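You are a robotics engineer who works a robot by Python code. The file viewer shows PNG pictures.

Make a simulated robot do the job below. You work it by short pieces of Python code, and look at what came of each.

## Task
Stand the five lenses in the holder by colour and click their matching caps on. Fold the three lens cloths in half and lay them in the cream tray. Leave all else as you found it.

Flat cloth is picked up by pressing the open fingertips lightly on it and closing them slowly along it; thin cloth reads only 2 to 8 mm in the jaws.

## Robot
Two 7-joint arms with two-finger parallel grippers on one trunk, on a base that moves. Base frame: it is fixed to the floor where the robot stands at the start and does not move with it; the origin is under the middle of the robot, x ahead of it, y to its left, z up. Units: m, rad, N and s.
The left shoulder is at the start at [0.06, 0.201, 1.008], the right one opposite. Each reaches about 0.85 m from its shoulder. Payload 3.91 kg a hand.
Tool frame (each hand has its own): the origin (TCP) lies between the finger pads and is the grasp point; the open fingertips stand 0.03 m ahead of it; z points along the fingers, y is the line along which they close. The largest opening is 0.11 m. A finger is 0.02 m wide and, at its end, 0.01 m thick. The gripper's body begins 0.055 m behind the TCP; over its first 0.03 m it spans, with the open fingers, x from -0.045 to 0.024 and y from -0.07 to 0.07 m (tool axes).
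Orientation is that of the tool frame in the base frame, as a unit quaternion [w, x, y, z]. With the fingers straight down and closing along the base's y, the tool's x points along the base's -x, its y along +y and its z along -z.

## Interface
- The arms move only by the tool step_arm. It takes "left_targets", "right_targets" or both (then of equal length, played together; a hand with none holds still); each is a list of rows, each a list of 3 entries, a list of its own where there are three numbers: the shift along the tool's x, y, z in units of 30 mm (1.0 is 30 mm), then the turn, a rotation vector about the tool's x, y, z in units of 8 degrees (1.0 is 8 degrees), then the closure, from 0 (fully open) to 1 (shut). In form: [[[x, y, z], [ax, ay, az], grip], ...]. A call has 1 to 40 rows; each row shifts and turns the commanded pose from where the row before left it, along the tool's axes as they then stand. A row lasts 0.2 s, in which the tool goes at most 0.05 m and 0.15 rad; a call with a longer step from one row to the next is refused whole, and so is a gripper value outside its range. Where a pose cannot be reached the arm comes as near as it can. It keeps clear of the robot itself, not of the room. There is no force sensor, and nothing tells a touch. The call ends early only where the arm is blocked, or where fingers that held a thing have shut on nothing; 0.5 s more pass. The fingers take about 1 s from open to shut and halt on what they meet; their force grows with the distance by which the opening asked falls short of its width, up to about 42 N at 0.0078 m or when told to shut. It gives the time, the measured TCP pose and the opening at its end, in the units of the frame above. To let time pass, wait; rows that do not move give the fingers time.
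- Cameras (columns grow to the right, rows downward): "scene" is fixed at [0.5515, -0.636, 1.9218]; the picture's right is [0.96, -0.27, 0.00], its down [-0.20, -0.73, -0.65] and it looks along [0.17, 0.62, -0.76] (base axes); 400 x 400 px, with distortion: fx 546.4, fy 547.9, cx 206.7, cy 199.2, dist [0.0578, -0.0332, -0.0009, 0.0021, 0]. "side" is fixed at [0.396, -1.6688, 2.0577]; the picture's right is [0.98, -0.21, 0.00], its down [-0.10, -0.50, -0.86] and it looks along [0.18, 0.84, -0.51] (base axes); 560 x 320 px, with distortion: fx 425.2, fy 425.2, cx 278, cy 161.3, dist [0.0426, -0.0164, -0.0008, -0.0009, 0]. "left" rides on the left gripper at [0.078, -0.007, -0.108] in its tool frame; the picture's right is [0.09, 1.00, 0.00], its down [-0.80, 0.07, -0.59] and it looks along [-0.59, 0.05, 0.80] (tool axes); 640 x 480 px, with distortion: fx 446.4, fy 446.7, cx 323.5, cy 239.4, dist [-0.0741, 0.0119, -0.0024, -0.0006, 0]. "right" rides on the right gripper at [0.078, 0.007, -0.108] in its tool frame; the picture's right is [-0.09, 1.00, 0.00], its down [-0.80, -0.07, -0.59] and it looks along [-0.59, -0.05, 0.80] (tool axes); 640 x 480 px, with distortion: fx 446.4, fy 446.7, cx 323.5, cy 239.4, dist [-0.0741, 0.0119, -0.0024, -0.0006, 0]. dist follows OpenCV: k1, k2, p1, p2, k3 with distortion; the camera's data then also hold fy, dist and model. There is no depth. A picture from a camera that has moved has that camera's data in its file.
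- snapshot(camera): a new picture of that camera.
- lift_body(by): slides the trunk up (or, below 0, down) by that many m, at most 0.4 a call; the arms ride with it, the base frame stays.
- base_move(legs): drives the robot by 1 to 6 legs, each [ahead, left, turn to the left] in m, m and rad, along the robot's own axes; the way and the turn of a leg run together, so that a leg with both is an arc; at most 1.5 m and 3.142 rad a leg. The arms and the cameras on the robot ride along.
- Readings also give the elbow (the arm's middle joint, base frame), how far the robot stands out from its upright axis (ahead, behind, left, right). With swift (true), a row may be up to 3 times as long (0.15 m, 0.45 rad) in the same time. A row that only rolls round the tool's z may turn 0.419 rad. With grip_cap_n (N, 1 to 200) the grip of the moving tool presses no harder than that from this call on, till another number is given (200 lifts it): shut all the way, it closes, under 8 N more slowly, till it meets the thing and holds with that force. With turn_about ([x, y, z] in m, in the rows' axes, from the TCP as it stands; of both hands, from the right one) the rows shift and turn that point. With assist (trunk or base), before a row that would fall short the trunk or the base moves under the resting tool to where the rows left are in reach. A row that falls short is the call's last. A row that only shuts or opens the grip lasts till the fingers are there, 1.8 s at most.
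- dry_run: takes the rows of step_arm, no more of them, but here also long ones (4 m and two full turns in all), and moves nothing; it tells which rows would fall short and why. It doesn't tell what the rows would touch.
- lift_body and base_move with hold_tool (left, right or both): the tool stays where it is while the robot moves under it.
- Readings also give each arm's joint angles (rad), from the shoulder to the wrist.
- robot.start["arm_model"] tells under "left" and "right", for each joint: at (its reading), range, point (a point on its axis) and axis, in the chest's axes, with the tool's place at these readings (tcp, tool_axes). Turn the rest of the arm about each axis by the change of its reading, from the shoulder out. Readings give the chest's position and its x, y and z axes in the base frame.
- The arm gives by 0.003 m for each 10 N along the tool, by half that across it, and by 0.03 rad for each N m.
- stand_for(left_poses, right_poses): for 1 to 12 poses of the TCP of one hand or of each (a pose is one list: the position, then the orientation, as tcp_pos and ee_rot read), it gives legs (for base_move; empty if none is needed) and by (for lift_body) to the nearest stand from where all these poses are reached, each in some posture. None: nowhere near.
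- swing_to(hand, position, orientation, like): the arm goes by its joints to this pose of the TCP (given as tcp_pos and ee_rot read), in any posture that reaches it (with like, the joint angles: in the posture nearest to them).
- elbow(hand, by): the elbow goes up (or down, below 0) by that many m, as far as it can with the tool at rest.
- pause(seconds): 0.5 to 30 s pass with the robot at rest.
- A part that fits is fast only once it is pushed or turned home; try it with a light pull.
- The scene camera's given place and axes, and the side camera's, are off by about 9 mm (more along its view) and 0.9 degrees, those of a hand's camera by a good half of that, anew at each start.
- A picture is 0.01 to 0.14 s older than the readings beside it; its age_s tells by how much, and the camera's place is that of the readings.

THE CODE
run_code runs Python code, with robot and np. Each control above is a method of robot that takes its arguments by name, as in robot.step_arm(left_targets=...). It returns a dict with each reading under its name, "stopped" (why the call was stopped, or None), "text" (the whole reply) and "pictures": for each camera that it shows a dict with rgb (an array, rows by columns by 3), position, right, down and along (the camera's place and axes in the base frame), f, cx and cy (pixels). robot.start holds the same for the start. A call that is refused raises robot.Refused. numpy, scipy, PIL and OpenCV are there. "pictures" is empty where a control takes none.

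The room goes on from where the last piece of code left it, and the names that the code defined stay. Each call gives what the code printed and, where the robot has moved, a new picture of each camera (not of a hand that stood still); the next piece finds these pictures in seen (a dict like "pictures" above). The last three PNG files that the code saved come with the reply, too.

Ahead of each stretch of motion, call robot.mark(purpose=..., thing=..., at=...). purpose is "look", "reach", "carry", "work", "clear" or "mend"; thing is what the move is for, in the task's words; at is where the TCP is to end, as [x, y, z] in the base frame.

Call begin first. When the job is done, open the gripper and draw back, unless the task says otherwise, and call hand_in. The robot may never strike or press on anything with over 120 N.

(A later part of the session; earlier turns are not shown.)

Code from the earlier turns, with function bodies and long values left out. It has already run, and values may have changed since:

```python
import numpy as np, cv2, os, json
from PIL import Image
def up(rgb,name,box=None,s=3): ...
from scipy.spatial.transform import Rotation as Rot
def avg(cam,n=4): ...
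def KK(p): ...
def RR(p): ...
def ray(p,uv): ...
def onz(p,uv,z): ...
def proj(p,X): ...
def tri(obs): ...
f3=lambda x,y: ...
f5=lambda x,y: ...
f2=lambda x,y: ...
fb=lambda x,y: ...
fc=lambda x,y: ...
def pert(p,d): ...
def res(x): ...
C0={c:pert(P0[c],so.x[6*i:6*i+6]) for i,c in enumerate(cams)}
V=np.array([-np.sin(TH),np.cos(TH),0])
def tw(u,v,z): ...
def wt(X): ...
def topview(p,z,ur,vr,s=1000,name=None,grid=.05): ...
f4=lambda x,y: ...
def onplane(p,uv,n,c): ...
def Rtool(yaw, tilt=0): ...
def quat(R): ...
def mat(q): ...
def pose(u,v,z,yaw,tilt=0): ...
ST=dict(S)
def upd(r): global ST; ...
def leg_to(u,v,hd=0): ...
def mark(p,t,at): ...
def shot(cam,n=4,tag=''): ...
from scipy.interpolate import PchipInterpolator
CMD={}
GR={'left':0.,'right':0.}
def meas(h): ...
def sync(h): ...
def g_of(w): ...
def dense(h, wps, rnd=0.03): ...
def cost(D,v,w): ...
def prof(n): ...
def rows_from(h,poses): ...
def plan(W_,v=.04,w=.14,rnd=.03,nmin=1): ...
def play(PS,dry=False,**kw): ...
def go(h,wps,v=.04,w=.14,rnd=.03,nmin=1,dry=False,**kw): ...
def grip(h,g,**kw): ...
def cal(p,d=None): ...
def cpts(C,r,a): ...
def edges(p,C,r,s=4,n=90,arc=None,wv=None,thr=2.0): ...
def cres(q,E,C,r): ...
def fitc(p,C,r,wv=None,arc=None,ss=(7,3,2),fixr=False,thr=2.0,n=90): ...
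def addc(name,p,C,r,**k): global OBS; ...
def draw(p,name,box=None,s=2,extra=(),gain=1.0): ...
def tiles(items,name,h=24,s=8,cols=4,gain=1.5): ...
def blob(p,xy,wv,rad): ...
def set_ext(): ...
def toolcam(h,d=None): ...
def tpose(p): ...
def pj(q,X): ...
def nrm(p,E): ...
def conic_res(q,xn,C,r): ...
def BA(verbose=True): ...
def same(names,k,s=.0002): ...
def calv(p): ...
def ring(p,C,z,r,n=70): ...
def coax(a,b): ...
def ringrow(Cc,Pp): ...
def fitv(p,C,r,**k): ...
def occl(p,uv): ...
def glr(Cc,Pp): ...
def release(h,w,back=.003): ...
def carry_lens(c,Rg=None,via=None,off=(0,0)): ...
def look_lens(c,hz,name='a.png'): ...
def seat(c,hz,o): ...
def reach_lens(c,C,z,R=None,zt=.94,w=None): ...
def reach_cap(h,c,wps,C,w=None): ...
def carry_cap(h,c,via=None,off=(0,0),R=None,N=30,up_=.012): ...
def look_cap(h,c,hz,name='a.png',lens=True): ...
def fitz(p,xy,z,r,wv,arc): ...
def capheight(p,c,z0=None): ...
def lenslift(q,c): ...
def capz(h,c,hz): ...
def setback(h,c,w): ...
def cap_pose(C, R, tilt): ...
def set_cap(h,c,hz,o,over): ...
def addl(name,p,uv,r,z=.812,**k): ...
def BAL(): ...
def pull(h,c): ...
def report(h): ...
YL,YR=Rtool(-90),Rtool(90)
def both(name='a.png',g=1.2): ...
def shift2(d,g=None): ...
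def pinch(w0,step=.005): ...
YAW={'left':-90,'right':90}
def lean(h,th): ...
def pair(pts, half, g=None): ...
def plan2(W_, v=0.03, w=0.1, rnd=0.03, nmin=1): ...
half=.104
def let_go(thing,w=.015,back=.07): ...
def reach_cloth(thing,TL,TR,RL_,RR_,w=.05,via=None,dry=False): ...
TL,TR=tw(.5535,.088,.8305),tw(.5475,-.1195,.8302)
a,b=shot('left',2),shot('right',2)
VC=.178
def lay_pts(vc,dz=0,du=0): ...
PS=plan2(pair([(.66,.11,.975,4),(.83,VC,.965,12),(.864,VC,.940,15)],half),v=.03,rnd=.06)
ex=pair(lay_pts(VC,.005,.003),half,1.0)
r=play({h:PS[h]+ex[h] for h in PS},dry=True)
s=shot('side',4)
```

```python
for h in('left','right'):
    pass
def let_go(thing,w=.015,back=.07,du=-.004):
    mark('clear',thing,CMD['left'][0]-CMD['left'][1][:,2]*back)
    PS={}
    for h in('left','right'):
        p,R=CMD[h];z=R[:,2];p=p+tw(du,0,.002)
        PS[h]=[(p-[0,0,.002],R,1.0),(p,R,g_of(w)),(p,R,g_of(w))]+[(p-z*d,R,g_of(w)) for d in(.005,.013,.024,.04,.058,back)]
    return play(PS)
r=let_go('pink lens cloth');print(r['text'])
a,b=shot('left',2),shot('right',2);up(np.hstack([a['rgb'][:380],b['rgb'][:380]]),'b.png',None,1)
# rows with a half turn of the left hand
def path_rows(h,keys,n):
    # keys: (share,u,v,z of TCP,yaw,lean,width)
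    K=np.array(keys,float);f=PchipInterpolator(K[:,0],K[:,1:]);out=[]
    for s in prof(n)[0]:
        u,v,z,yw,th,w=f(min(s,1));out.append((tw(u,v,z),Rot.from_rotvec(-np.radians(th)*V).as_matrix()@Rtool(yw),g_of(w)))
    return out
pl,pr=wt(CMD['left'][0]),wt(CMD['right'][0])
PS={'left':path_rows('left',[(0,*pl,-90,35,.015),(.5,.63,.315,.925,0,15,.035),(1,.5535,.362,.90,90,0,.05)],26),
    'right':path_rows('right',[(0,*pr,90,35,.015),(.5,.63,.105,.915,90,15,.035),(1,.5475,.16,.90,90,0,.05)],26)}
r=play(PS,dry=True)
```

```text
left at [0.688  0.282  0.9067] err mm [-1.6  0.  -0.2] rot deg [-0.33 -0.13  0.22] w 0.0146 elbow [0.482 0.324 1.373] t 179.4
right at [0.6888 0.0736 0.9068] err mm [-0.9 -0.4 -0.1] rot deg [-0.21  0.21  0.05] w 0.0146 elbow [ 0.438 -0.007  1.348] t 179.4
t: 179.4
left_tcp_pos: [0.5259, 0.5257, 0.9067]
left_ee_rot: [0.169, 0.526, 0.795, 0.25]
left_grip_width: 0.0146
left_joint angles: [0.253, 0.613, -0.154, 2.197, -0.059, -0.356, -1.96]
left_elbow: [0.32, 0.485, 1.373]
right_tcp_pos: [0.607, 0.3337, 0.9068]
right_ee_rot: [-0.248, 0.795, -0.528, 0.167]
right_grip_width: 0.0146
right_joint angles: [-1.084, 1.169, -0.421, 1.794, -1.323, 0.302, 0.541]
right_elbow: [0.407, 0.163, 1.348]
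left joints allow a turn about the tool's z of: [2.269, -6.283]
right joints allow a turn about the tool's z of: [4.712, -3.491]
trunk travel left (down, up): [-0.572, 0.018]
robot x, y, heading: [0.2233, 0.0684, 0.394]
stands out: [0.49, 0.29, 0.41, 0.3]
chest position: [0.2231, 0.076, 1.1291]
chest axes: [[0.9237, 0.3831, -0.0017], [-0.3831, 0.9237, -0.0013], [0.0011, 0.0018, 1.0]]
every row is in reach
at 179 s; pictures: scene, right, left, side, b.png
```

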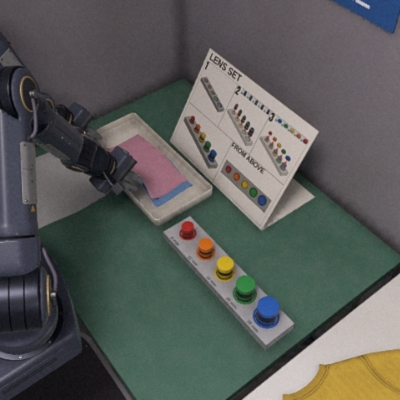

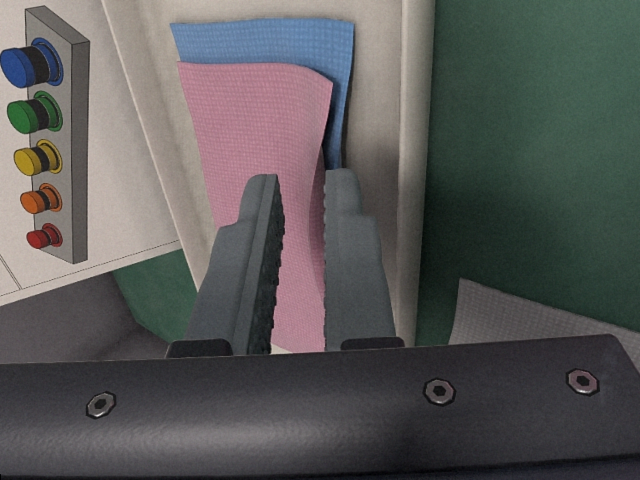

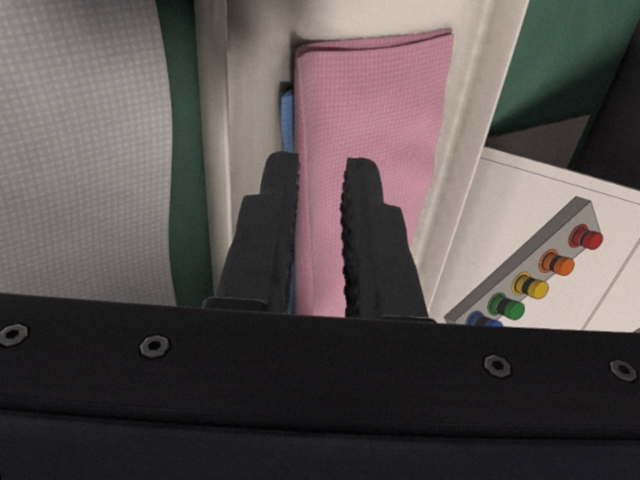

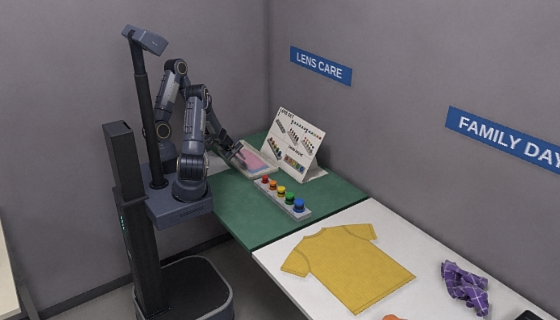

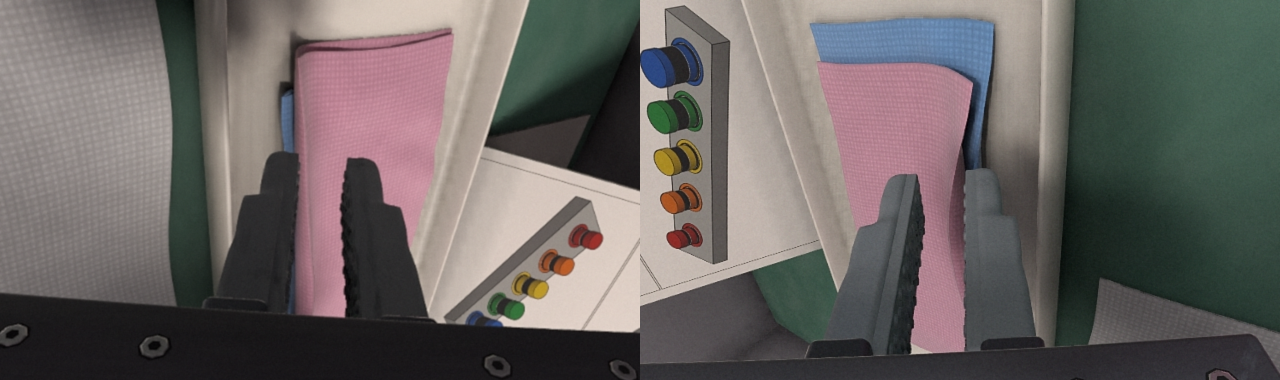

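```python
TL,TR=tw(.5535,.384,.8305),tw(.5475,.181,.8302)
mark('reach','grey lens cloth',TL)
r=play(PS);print(r['stands out'],r['left_joint angles'],r['right_joint angles'])
a,b=shot('left',3),shot('right',3)
ims=[]
for q in(a,b):
    topview(cal(q),.8025,(.39,.72),(.13,.5),1700,'t1.png',.025);ims.append(np.array(Image.open('t1.png')))
os.remove('t1.png');Image.fromarray(np.hstack(ims)).save('a.png')
```

```text
left at [0.5523 0.3623 0.8996] err mm [-1.2  0.3 -0.4] rot deg [-0.22  0.13 -0.02] w 0.0484 elbow [0.538 0.185 1.362] t 185.1
right at [0.5465 0.1595 0.8993] err mm [-1.  -0.5 -0.7] rot deg [ 0.16 -0.03 -0.11] w 0.0505 elbow [ 0.52  -0.063  1.324] t 185.1
[0.38, 0.29, 0.43, 0.3] [-0.311, 0.86, -1.206, 2.138, 1.023, 0.609, 0.073] [-0.757, 1.176, 0.258, 1.597, -0.667, 0.789, -0.108]
at 185 s; pictures: scene, right, left, side, a.png
```

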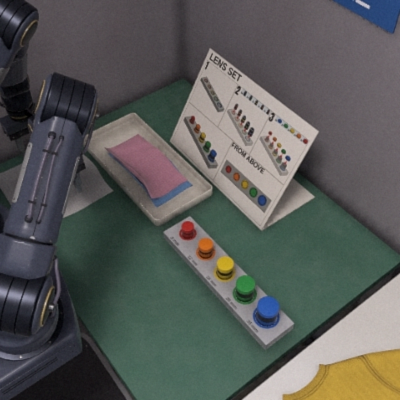

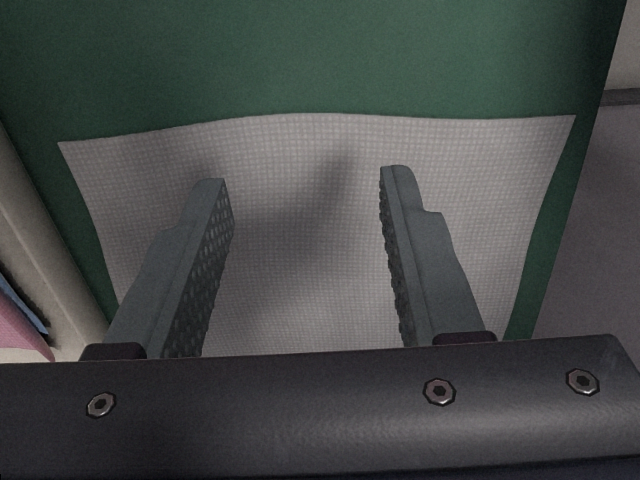

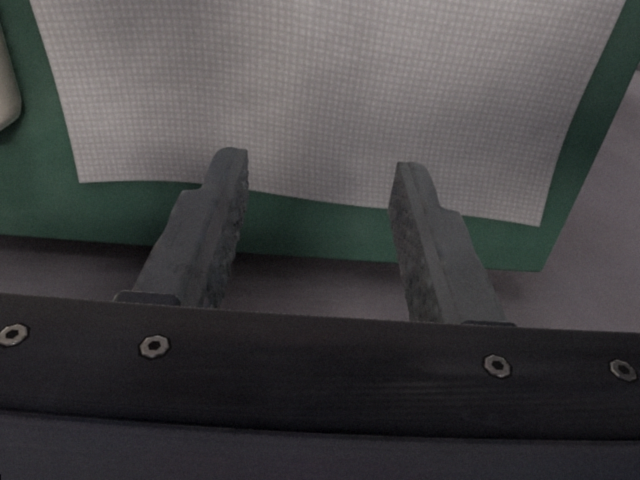

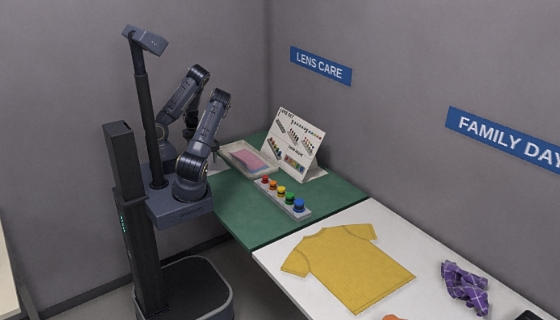

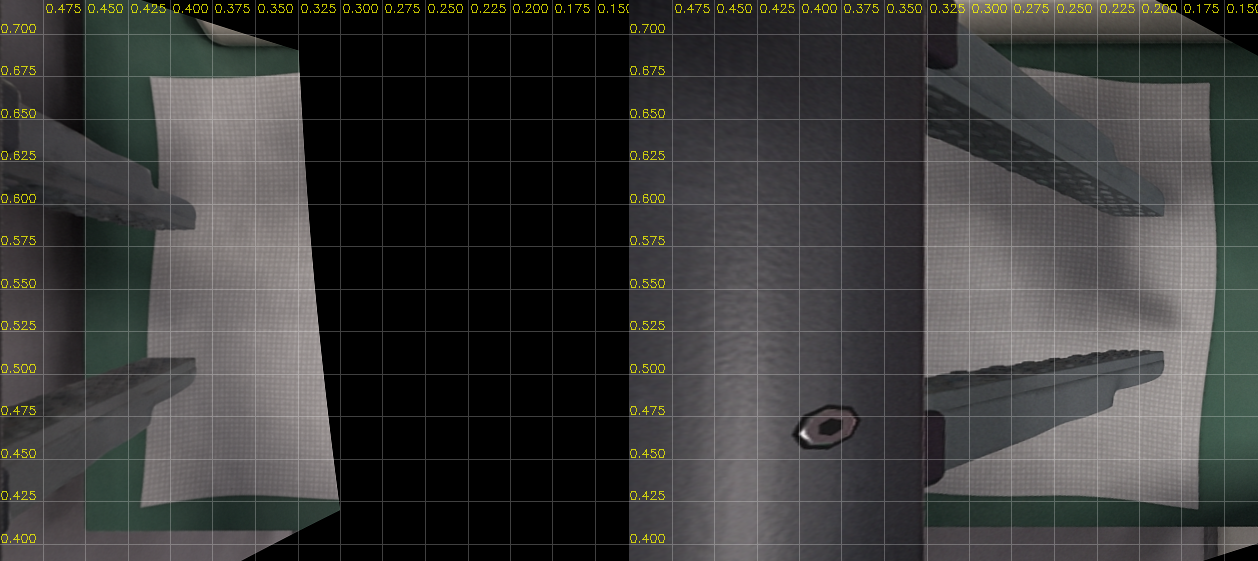

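```python
YAW['left']=90
TL,TR=tw(.5520,.386,.8303),tw(.5480,.179,.8300)
PS=plan2({'left':[(TL+[0,0,.04],),(TL+[0,0,.016],)],'right':[(TR+[0,0,.04],),(TR+[0,0,.016],)]},v=.025,rnd=.015)
for h,T in(('left',TL),('right',TR)): PS[h]+=[(T+[0,0,dz],Rtool(90),GR[h]) for dz in(.009,.004,0)]
r=play(PS,dry=True)
if 'every row' in r['text']:
    mark('reach','grey lens cloth',TL);r=play(PS);print(r['stands out'])
```

```text
every row is in reach
left at [0.5509 0.3859 0.8315] err mm [-1.1 -0.1  1.2] rot deg [-0.25 -0.03 -0.11] w 0.0484 elbow [0.569 0.244 1.315] t 187.6
right at [0.5479 0.1788 0.8312] err mm [-0.1 -0.2  1.2] rot deg [-0.1  -0.06 -0.27] w 0.0468 elbow [ 0.527 -0.024  1.274] t 187.6
[0.41, 0.29, 0.45, 0.3]
at 188 s; pictures: scene, right, left, side
```

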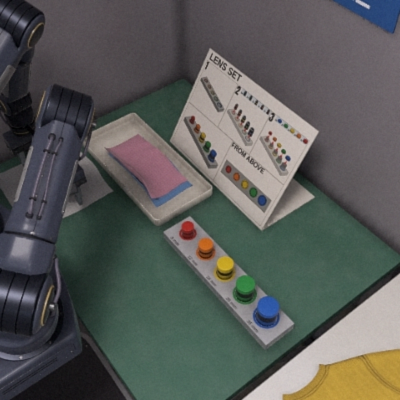

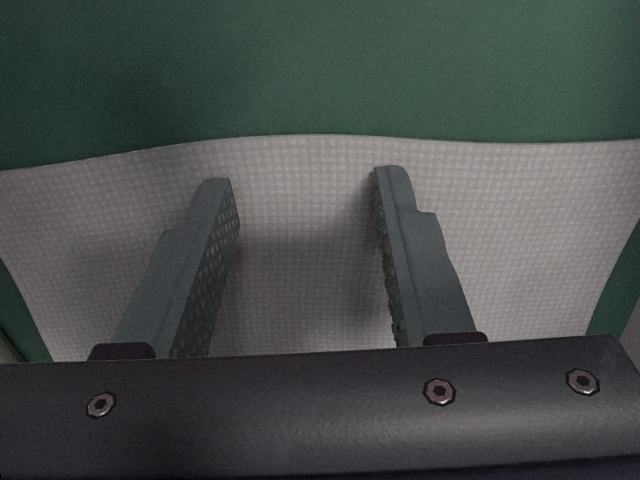

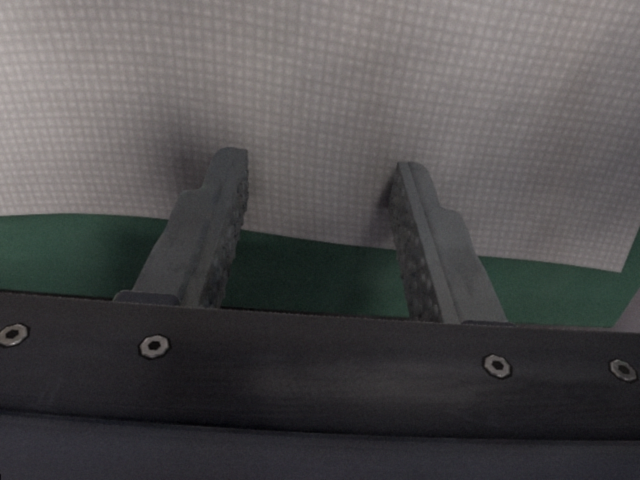

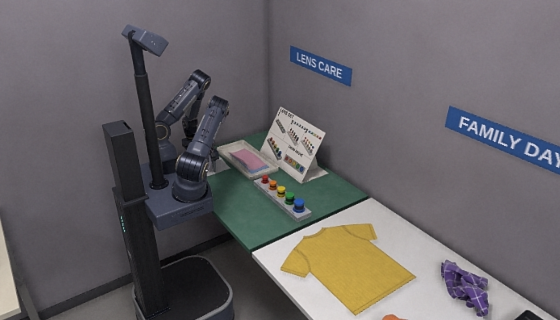

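```python
mark('work','grey lens cloth',TL+tw(.03,-.06,.145))
pinch(.047)
a,b=shot('left',2),shot('right',2);up(np.hstack([a['rgb'][:380],b['rgb'][:380]]),'b.png',None,1)
if 0.0012<ST['left_grip_width']<.009 and 0.0012<ST['right_grip_width']<.009:
    PS=plan2({h:[(CMD[h][0]+tw(0,-.012,.06),),(CMD[h][0]+tw(.02,-.06,.145),)] for h in('left','right')},v=.018)
    r=play(PS,dry=True)
    if 'every row' in r['text']: r=play(PS);print(r['stands out'])
s=shot('side',4);up(s['rgb'],'a.png',(160,90,300,220),8)
```

```text
left at [0.5507 0.3858 0.8315] err mm [-1.3 -0.2  1.2] rot deg [-0.03 -0.16  0.4 ] w 0.0025 elbow [0.57  0.241 1.314] t 194.4
right at [0.5471 0.1788 0.8312] err mm [-0.9 -0.2  1.2] rot deg [ 0.22 -0.13 -0.11] w 0.0025 elbow [ 0.527 -0.024  1.275] t 194.4
every row is in reach
left at [0.5704 0.3257 0.9752] err mm [-1.6 -0.3 -0.1] rot deg [-0.03 -0.16  0.4 ] w 0.0025 elbow [0.49  0.111 1.394] t 197.1
right at [0.5673 0.1187 0.9749] err mm [-0.7 -0.3 -0.1] rot deg [ 0.1   0.06 -0.11] w 0.0025 elbow [ 0.51  -0.124  1.37 ] t 197.1
[0.39, 0.29, 0.4, 0.3]
at 199 s; pictures: scene, right, left, side, b.png, a.png
```

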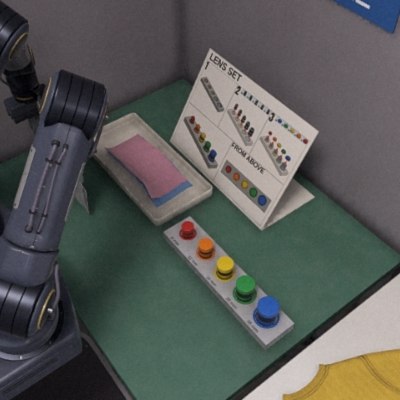

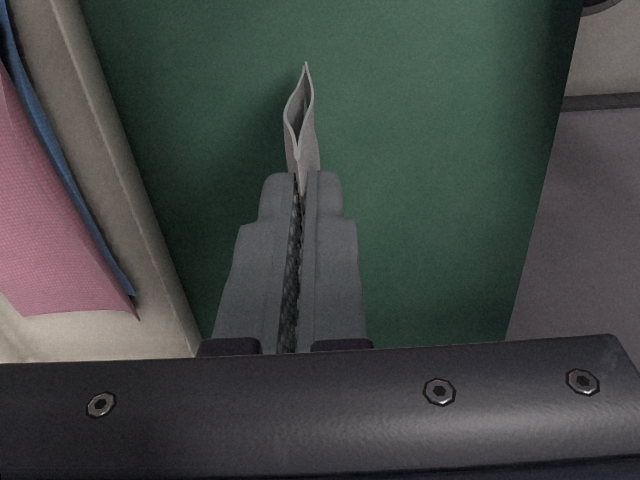

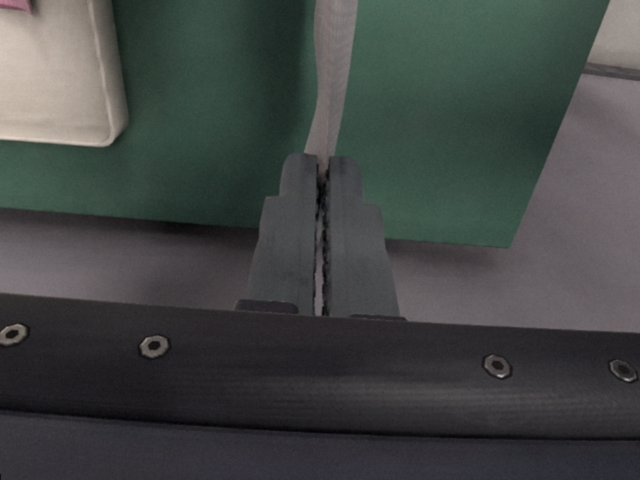

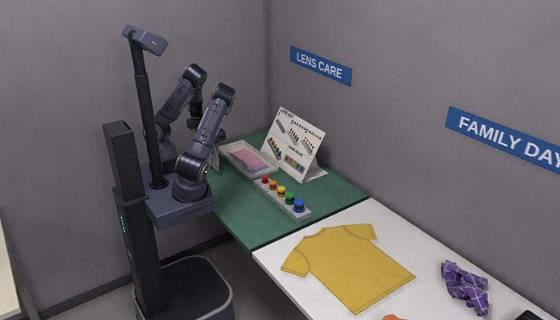

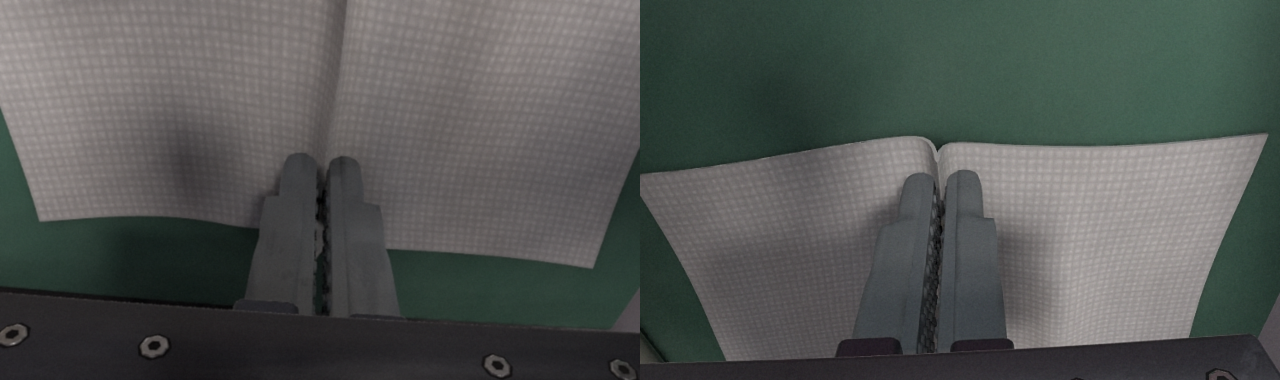

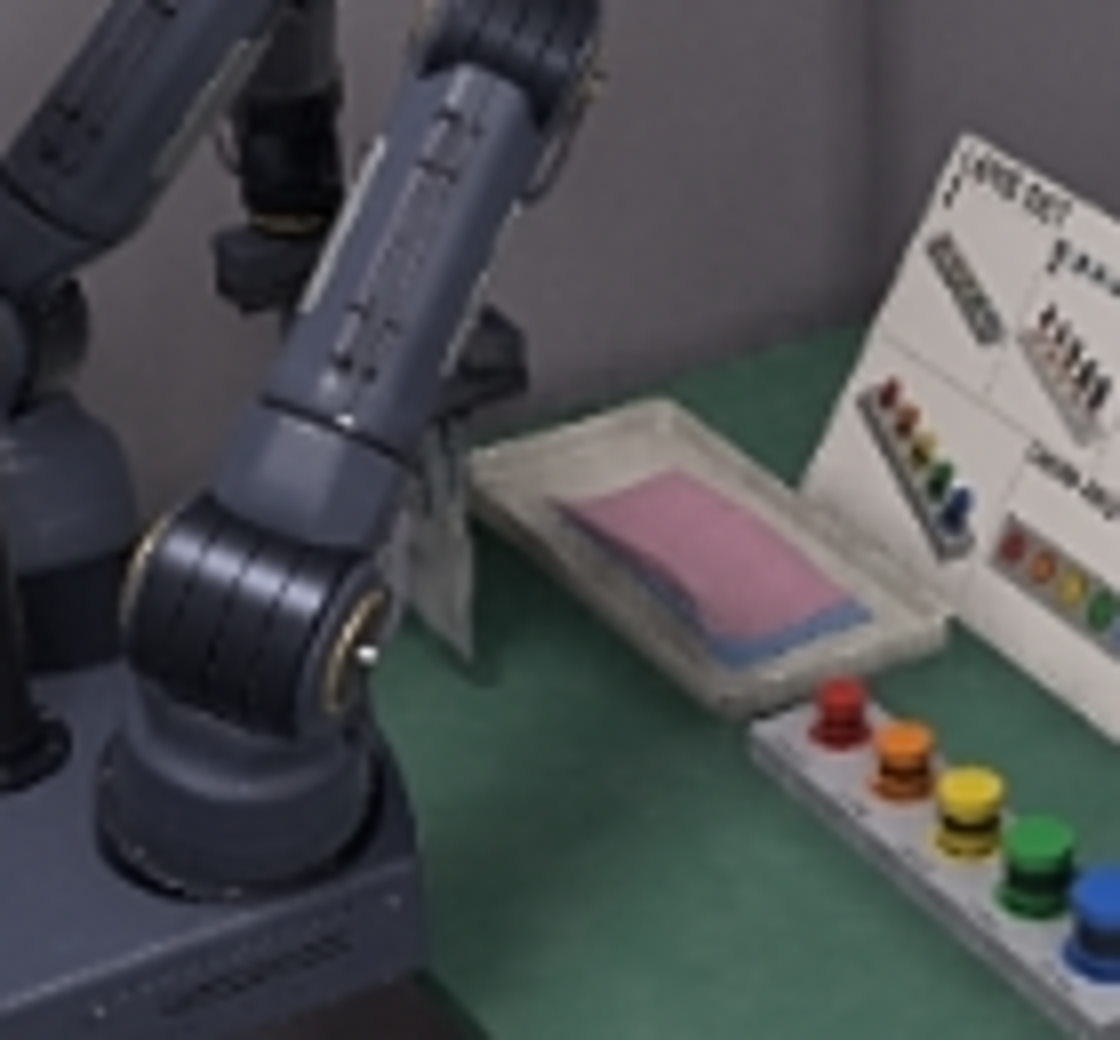

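```python
VC=.196;half=.1035
PS=plan2(pair([(.68,.205,.975,5),(.83,VC,.968,12),(.863,VC,.945,15)],half),v=.03,rnd=.06)
LP=[(.856,VC,.922,19),(.830,VC,.906,24),(.744,VC,.829,35)]
ex=pair(LP,half,1.0)
r=play({h:PS[h]+ex[h] for h in PS},dry=True)
if 'every row' in r['text']:
    mark('carry','grey lens cloth',ex['left'][-1][0]);play(PS)
    a,b=shot('left',2),shot('right',2);up(np.hstack([a['rgb'][:380],b['rgb'][:380]]),'b.png',None,1)
    play(plan2(pair(LP,half),v=.014,rnd=.015))
s=shot('side',4);up(s['rgb'],'a.png',(190,100,330,230),8)
```

```text
every row is in reach
left at [0.8544 0.2999 0.9734] err mm [-0.8  0.4 -0.6] rot deg [-0.18  0.27  0.31] w 0.0025 elbow [0.579 0.114 1.296] t 201.6
right at [0.8544 0.0922 0.9736] err mm [-0.9 -0.3 -0.4] rot deg [-0.27  0.06  0.04] w 0.0025 elbow [ 0.583 -0.115  1.265] t 201.6
left at [0.7258 0.2997 0.8533] err mm [-1.   0.2 -0.3] rot deg [-0.06  0.18  0.1 ] w 0.0025 elbow [0.586 0.144 1.293] t 205.8
right at [0.726  0.0922 0.8527] err mm [-0.8 -0.3 -0.9] rot deg [-0.16 -0.06  0.  ] w 0.0025 elbow [0.47  0.018 1.292] t 205.8
at 206 s; pictures: scene, right, left, side, b.png, a.png
```

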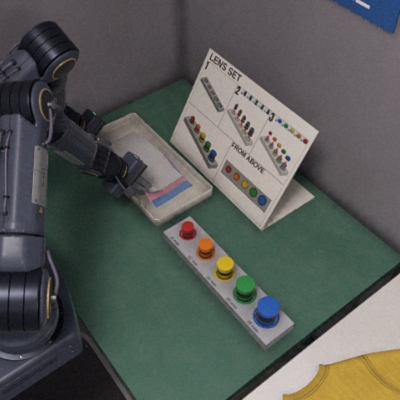

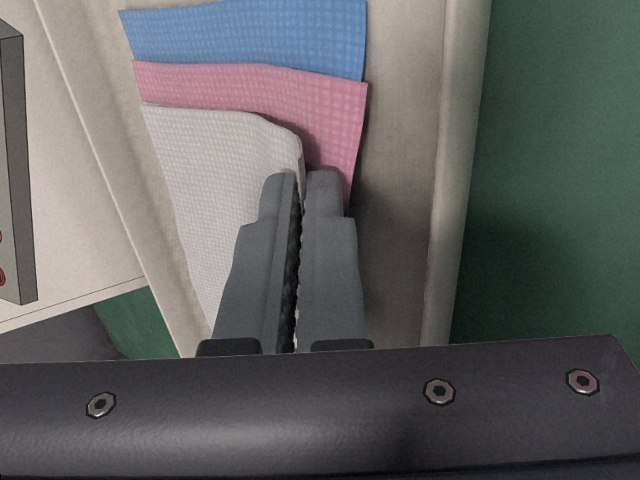

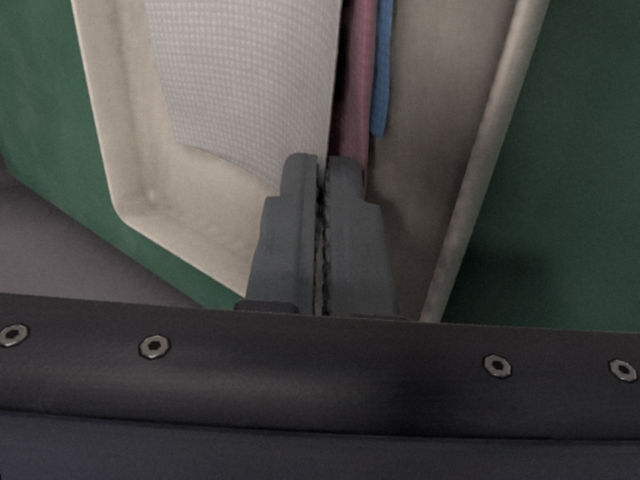

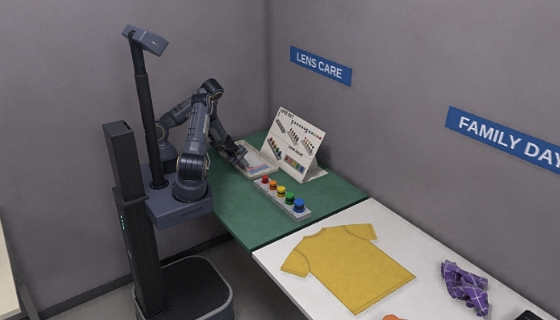

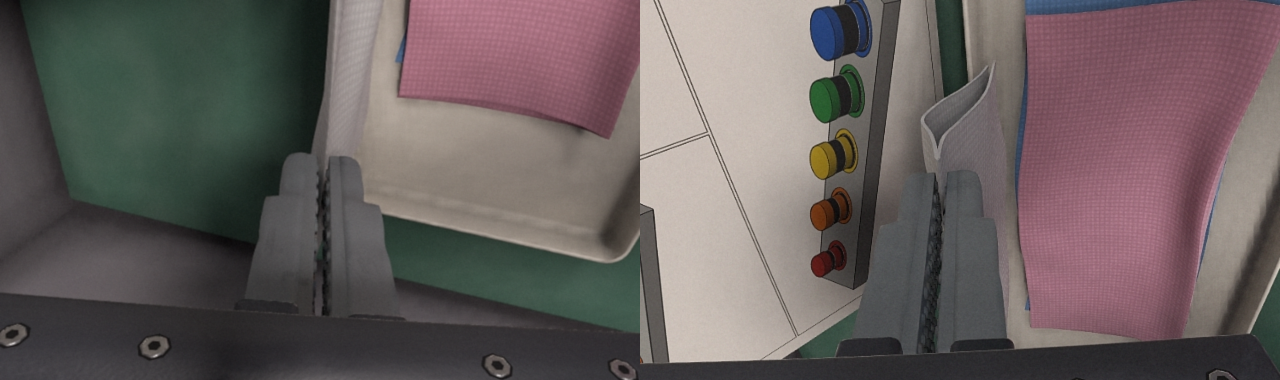

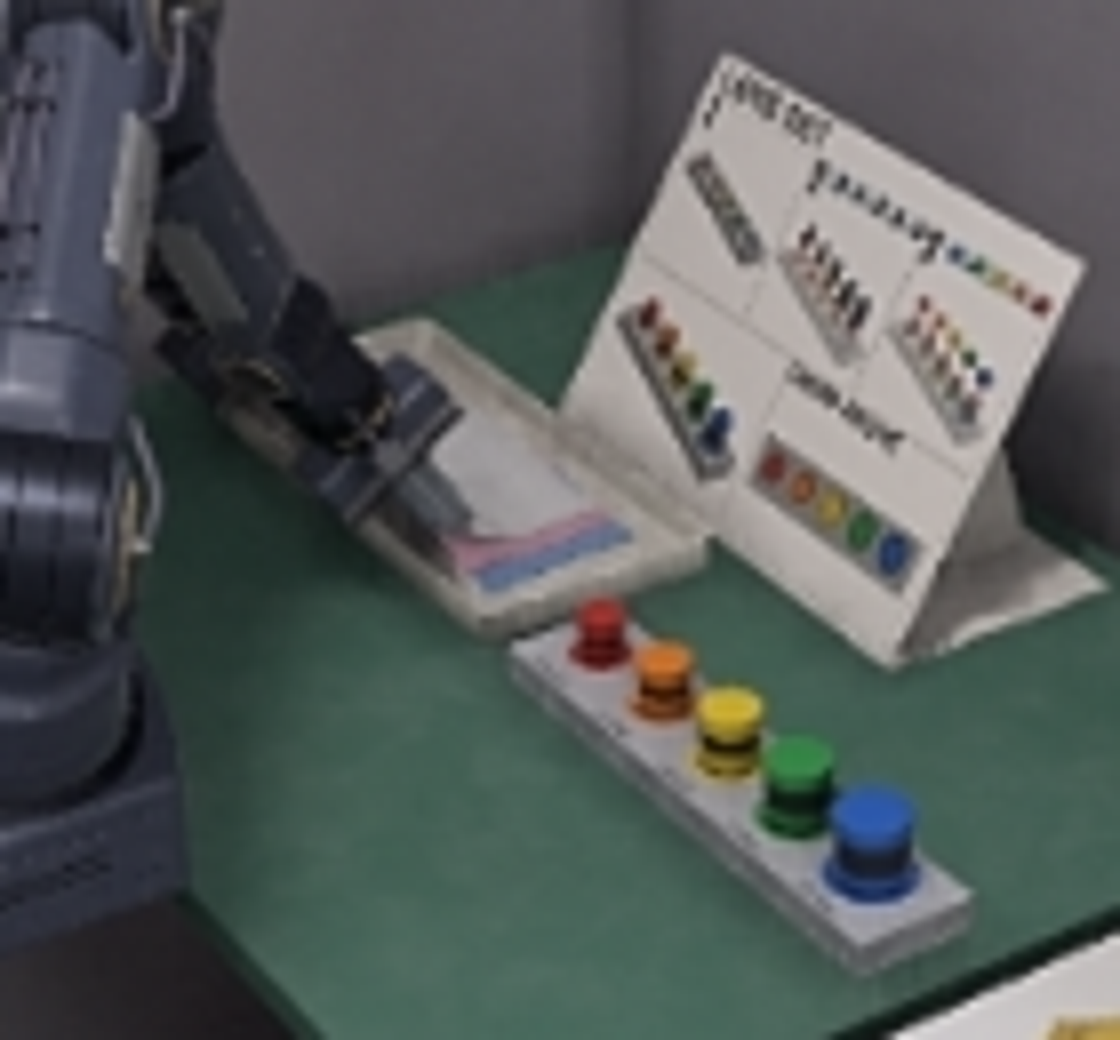

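```python
r=let_go('grey lens cloth',du=-.003,back=.08)
a,b=shot('left',3),shot('right',3);up(np.clip(np.hstack([a['rgb'][:380],b['rgb'][:380]])*1.2,0,255),'b.png',None,1)
s=shot('side',6);up(s['rgb'],'a.png',(200,120,300,200),12)
```

```text
left at [0.6768 0.3    0.9203] err mm [-1.1  0.5 -0.8] rot deg [-0.18  0.36  0.06] w 0.0146 elbow [0.535 0.151 1.363] t 208.2
right at [0.6772 0.0914 0.9207] err mm [-0.7 -1.1 -0.4] rot deg [-0.31 -0.03 -0.04] w 0.0146 elbow [ 0.434 -0.014  1.356] t 208.2
at 208 s; pictures: scene, right, left, side, b.png, a.png
```

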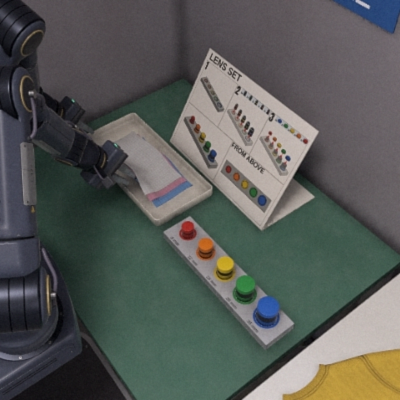

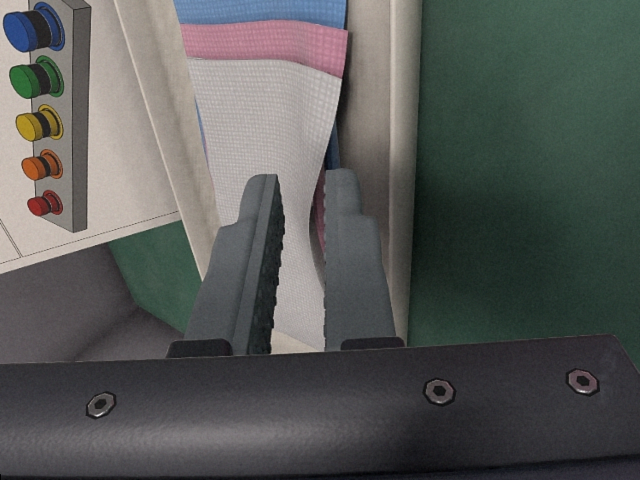

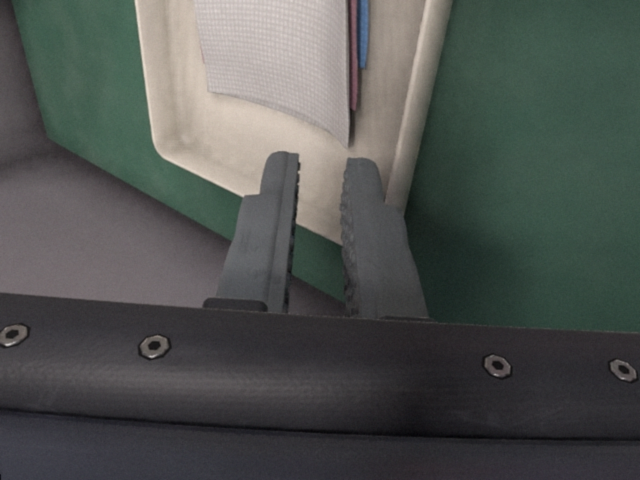

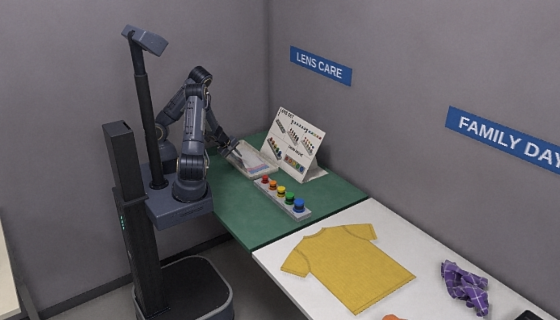

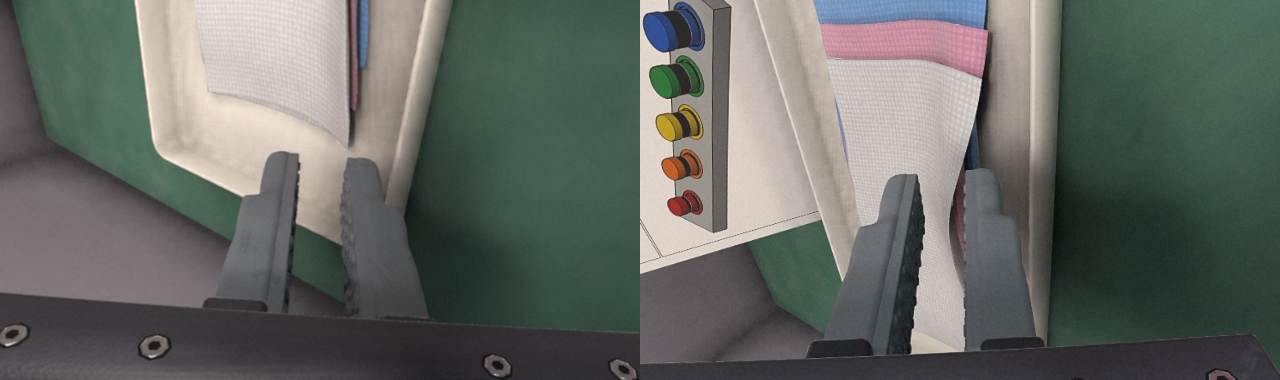

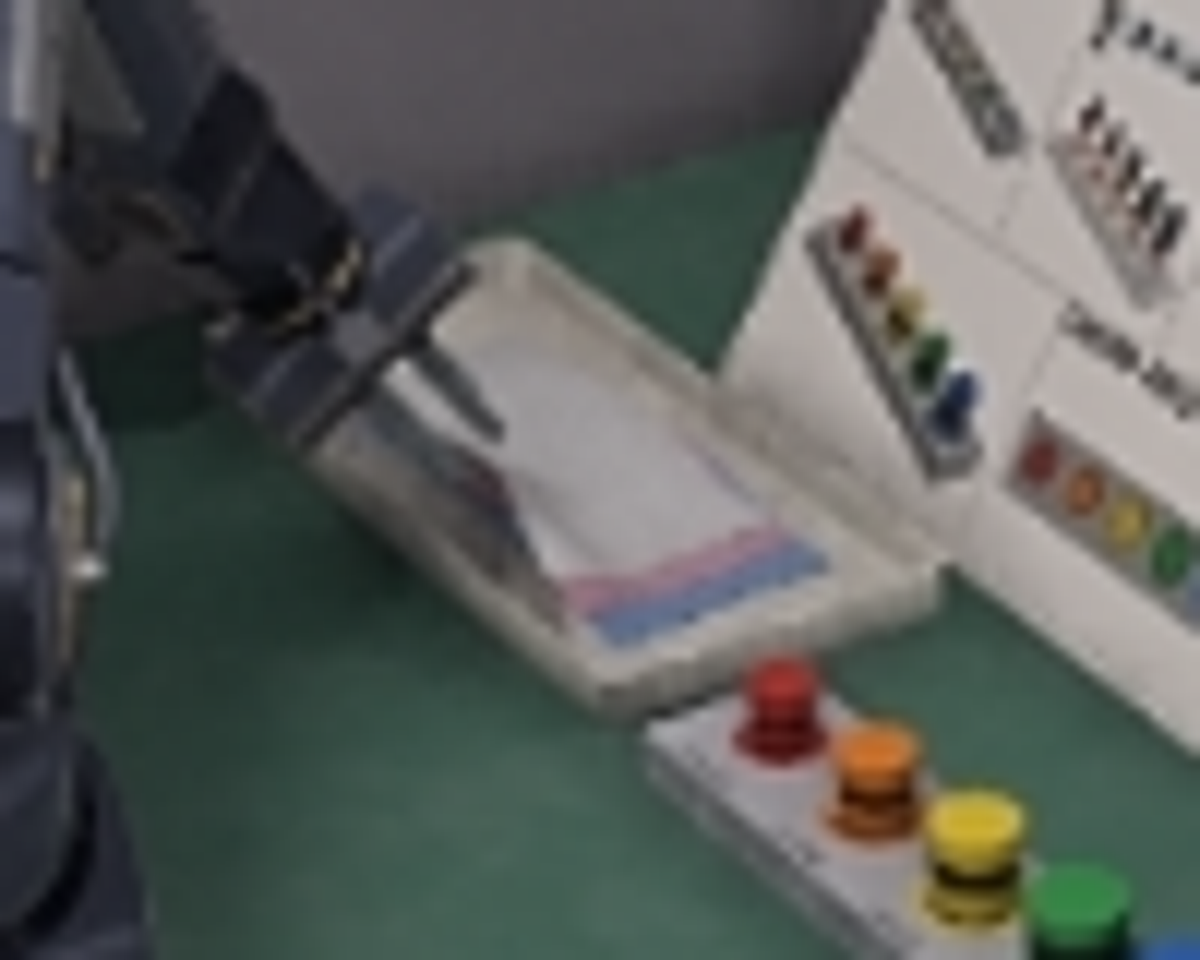

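```python
sN=shot('scene',8);Gl,Gr=a,b
def fixc(p,c): q=dict(C0[c]);q['rgb']=p['rgb'];q['cam']=c;q['id']=p['id'];return q
sN=fixc(sN,'scene');sS=fixc(s,'side')
up(np.clip(sN['rgb']*1.3,0,255),'a.png',(90,110,220,230),9)
up(np.clip(Gr['rgb']*1.3,0,255),'b.png',(160,0,420,360),4)
up(np.clip(Gl['rgb']*1.3,0,255),'c.png',(160,0,440,200),4)
print(wt(cal(Gr)['position']),wt(cal(Gl)['position']),wt(sN['position']),wt(sS['position']))
```

```text
[0.6081 0.0115 0.9972] [0.6186 0.225  1.0106] [ 0.2605 -0.7965  1.935 ] [-0.2825 -1.6908  2.0577]
at 208 s; pictures: a.png, b.png, c.png
```

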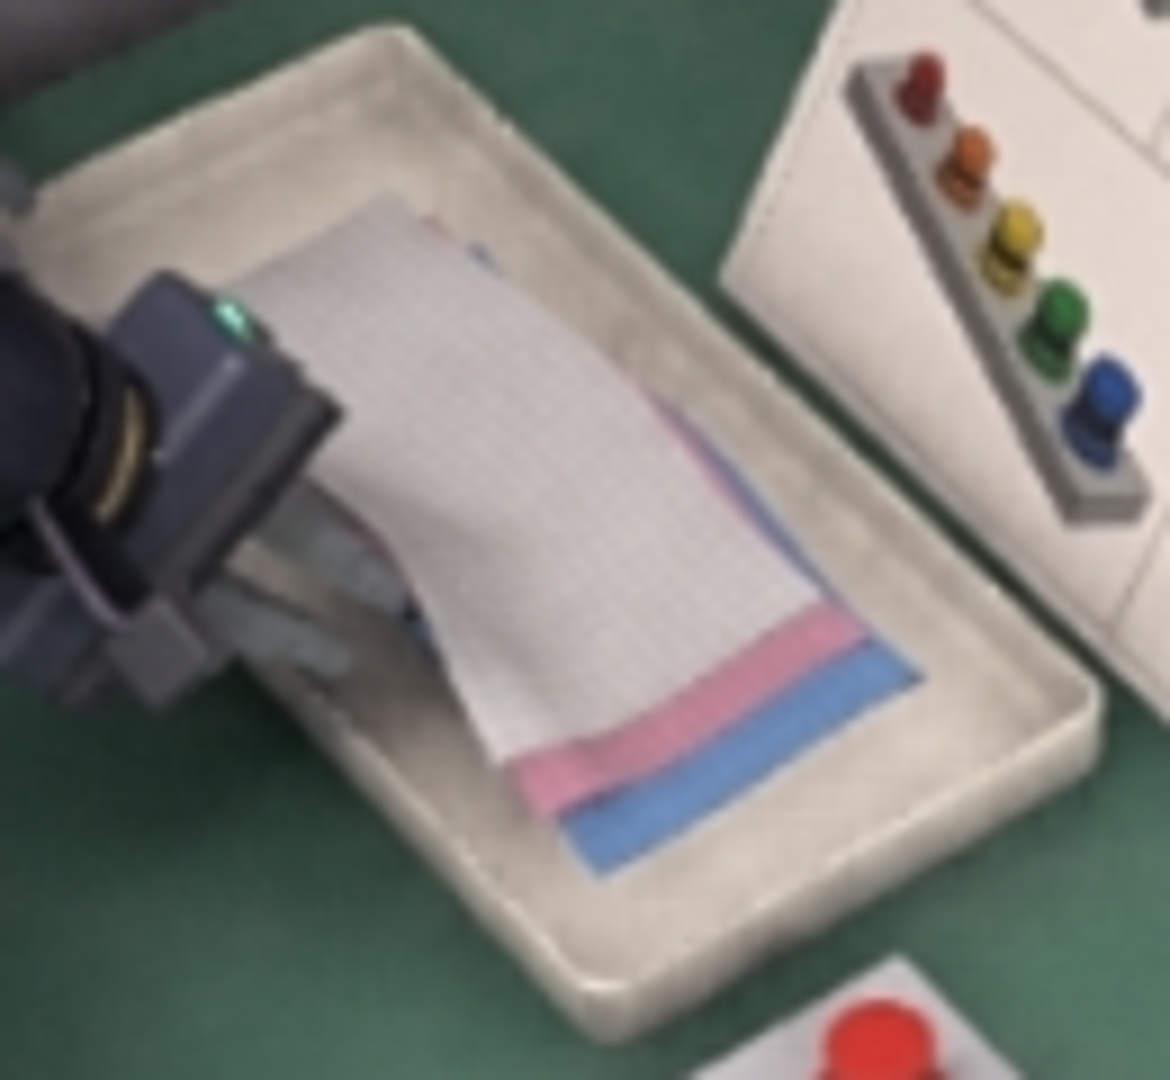

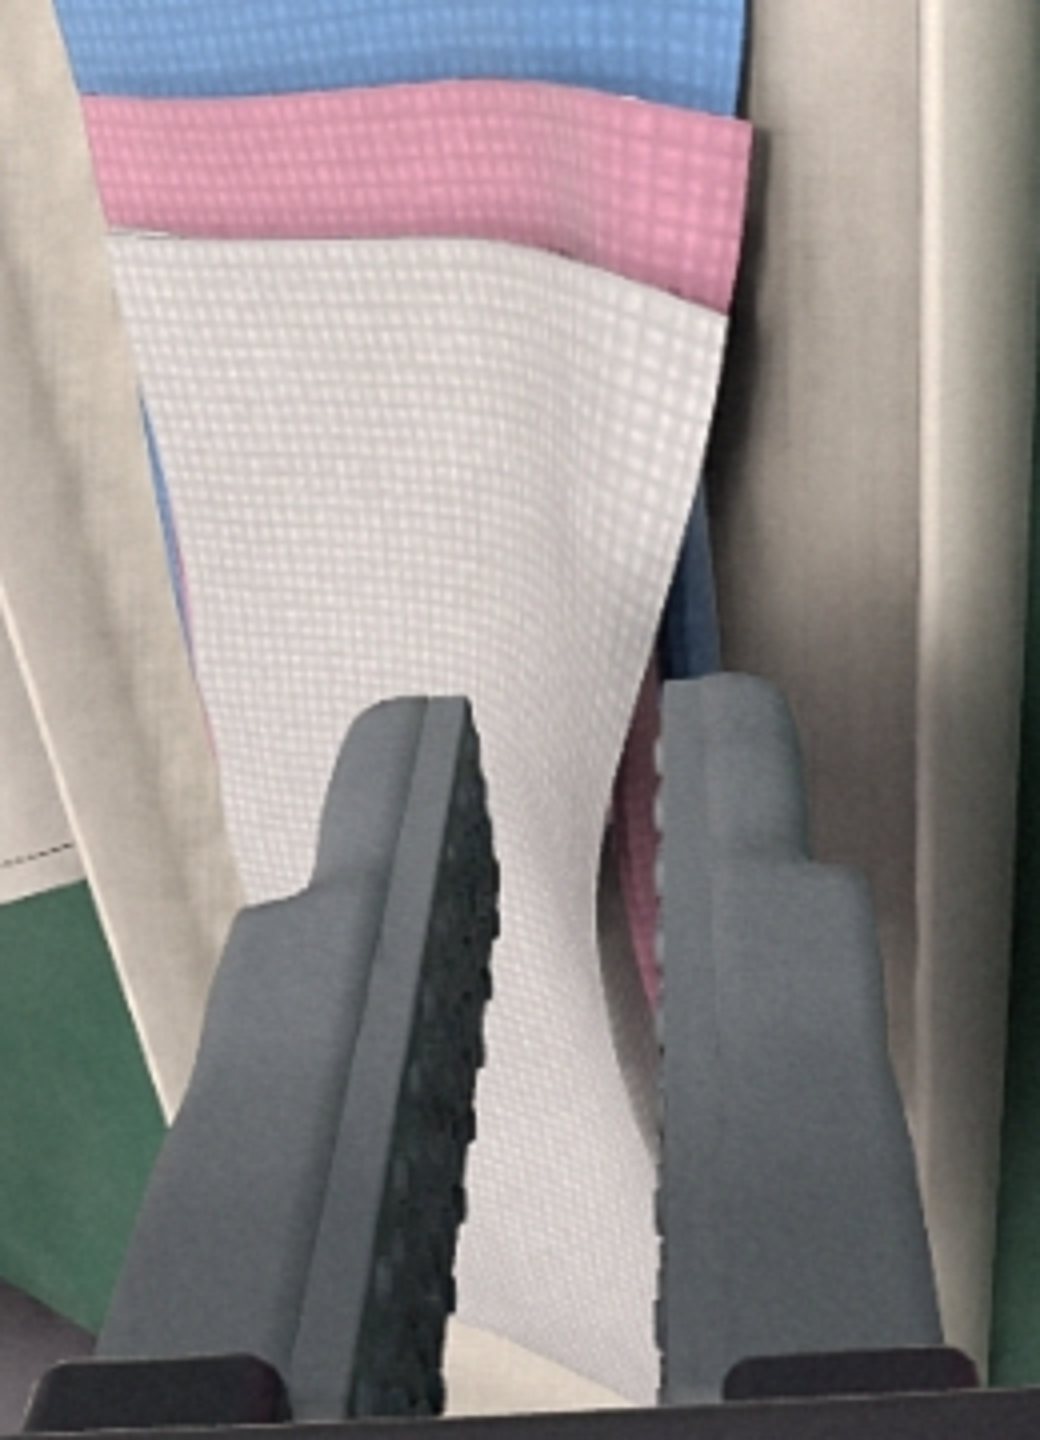

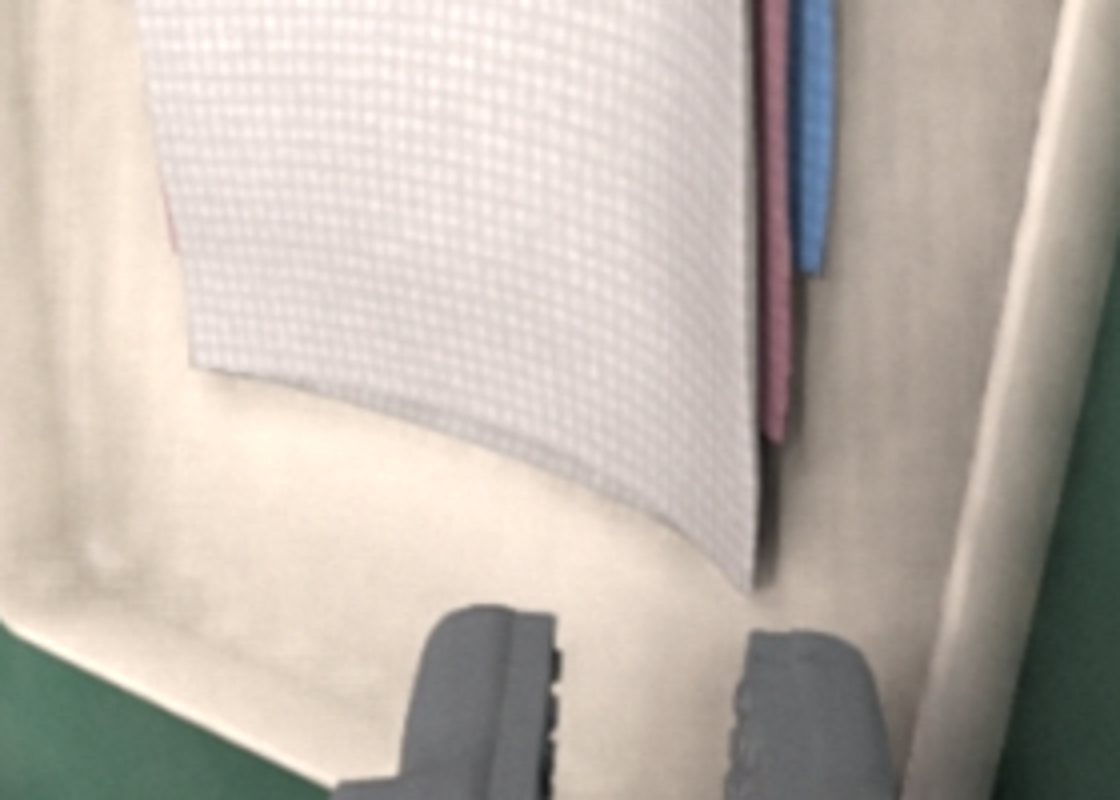

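```python
f9=lambda x,y:((x+.5)/9-.5+90,(y+.5)/9-.5+110);fr=lambda x,y:((x+.5)/4-.5+160,(y+.5)/4-.5)
# re-fit the scene camera's offset on points known from the hand cameras
kn=[(tw(.7291,.0323,.809),f9(600,880)),(tw(.854,.0382,.809),f9(924,680))]
dd=np.mean([pj(sN,X)[0]-np.array(uv) for X,uv in kn],0);print(dd,[pj(sN,X)[0]-np.array(uv) for X,uv in kn])
cr=cal(Gr)
for nm,ur,us in(('grey corner',fr(726,315),f9(498,768)),('pink corner',fr(752,122),f9(543,822)),('grey free',fr(108,230),f9(826,598))):
    X,e=tri([(cr,np.array(ur)),(sN,np.array(us)+dd)]);print(nm,wt(X),e)
cs_=np.array([f9(*a) for a in[(498,768),(450,660),(425,612),(398,562),(355,510),(315,478)]])+dd
tt=np.linspace(0,5,200);cs2=np.c_[np.interp(tt,range(6),cs_[:,0]),np.interp(tt,range(6),cs_[:,1])]
for a_ in[(690,500),(640,690),(600,870),(605,990),(620,1060)]:
    zs=np.arange(.80,.87,.001);Xs=np.array([onz(cr,fr(*a_),z) for z in zs]);uv=pj(sN,Xs)
    dm=np.min(np.linalg.norm(uv[:,None]-cs2[None],axis=2),1);k=np.argmin(dm);print(a_,wt(Xs[k]),round(dm[k],2),round(dm[max(k-10,0)],2))
print('left corner',[wt(onz(cal(Gl),fr(752,595),z)) for z in(.81,.82,.83)])
```

```text
[ 0.6139 -1.0666] [array([ 0.6838, -0.9094]), array([ 0.5439, -1.2239])]
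grey corner [0.7218 0.0731 0.8291] [array([ 0.9, -0.5]), array([ 0. , -0.1])]
pink corner [0.7248 0.0553 0.8181] [array([ 0.1, -0.1]), array([-0.,  0.])]
grey free [0.8459 0.0777 0.8162] [array([-0.7,  1. ]), array([0. , 0.3])]
(690, 500) [0.7271 0.0953 0.832 ] 0.07 1.29
(640, 690) [0.7319 0.1187 0.839 ] 0.03 1.32
(600, 870) [0.7352 0.1424 0.847 ] 0.06 1.36
(605, 990) [0.7377 0.1642 0.846 ] 0.07 1.36
(620, 1060) [0.7399 0.1809 0.842 ] 0.07 1.36
left corner [array([0.7307, 0.33  , 0.81  ]), array([0.7251, 0.3248, 0.82  ]), array([0.7195, 0.3196, 0.83  ])]
at 208 s; pictures: none, as the robot has not moved
```

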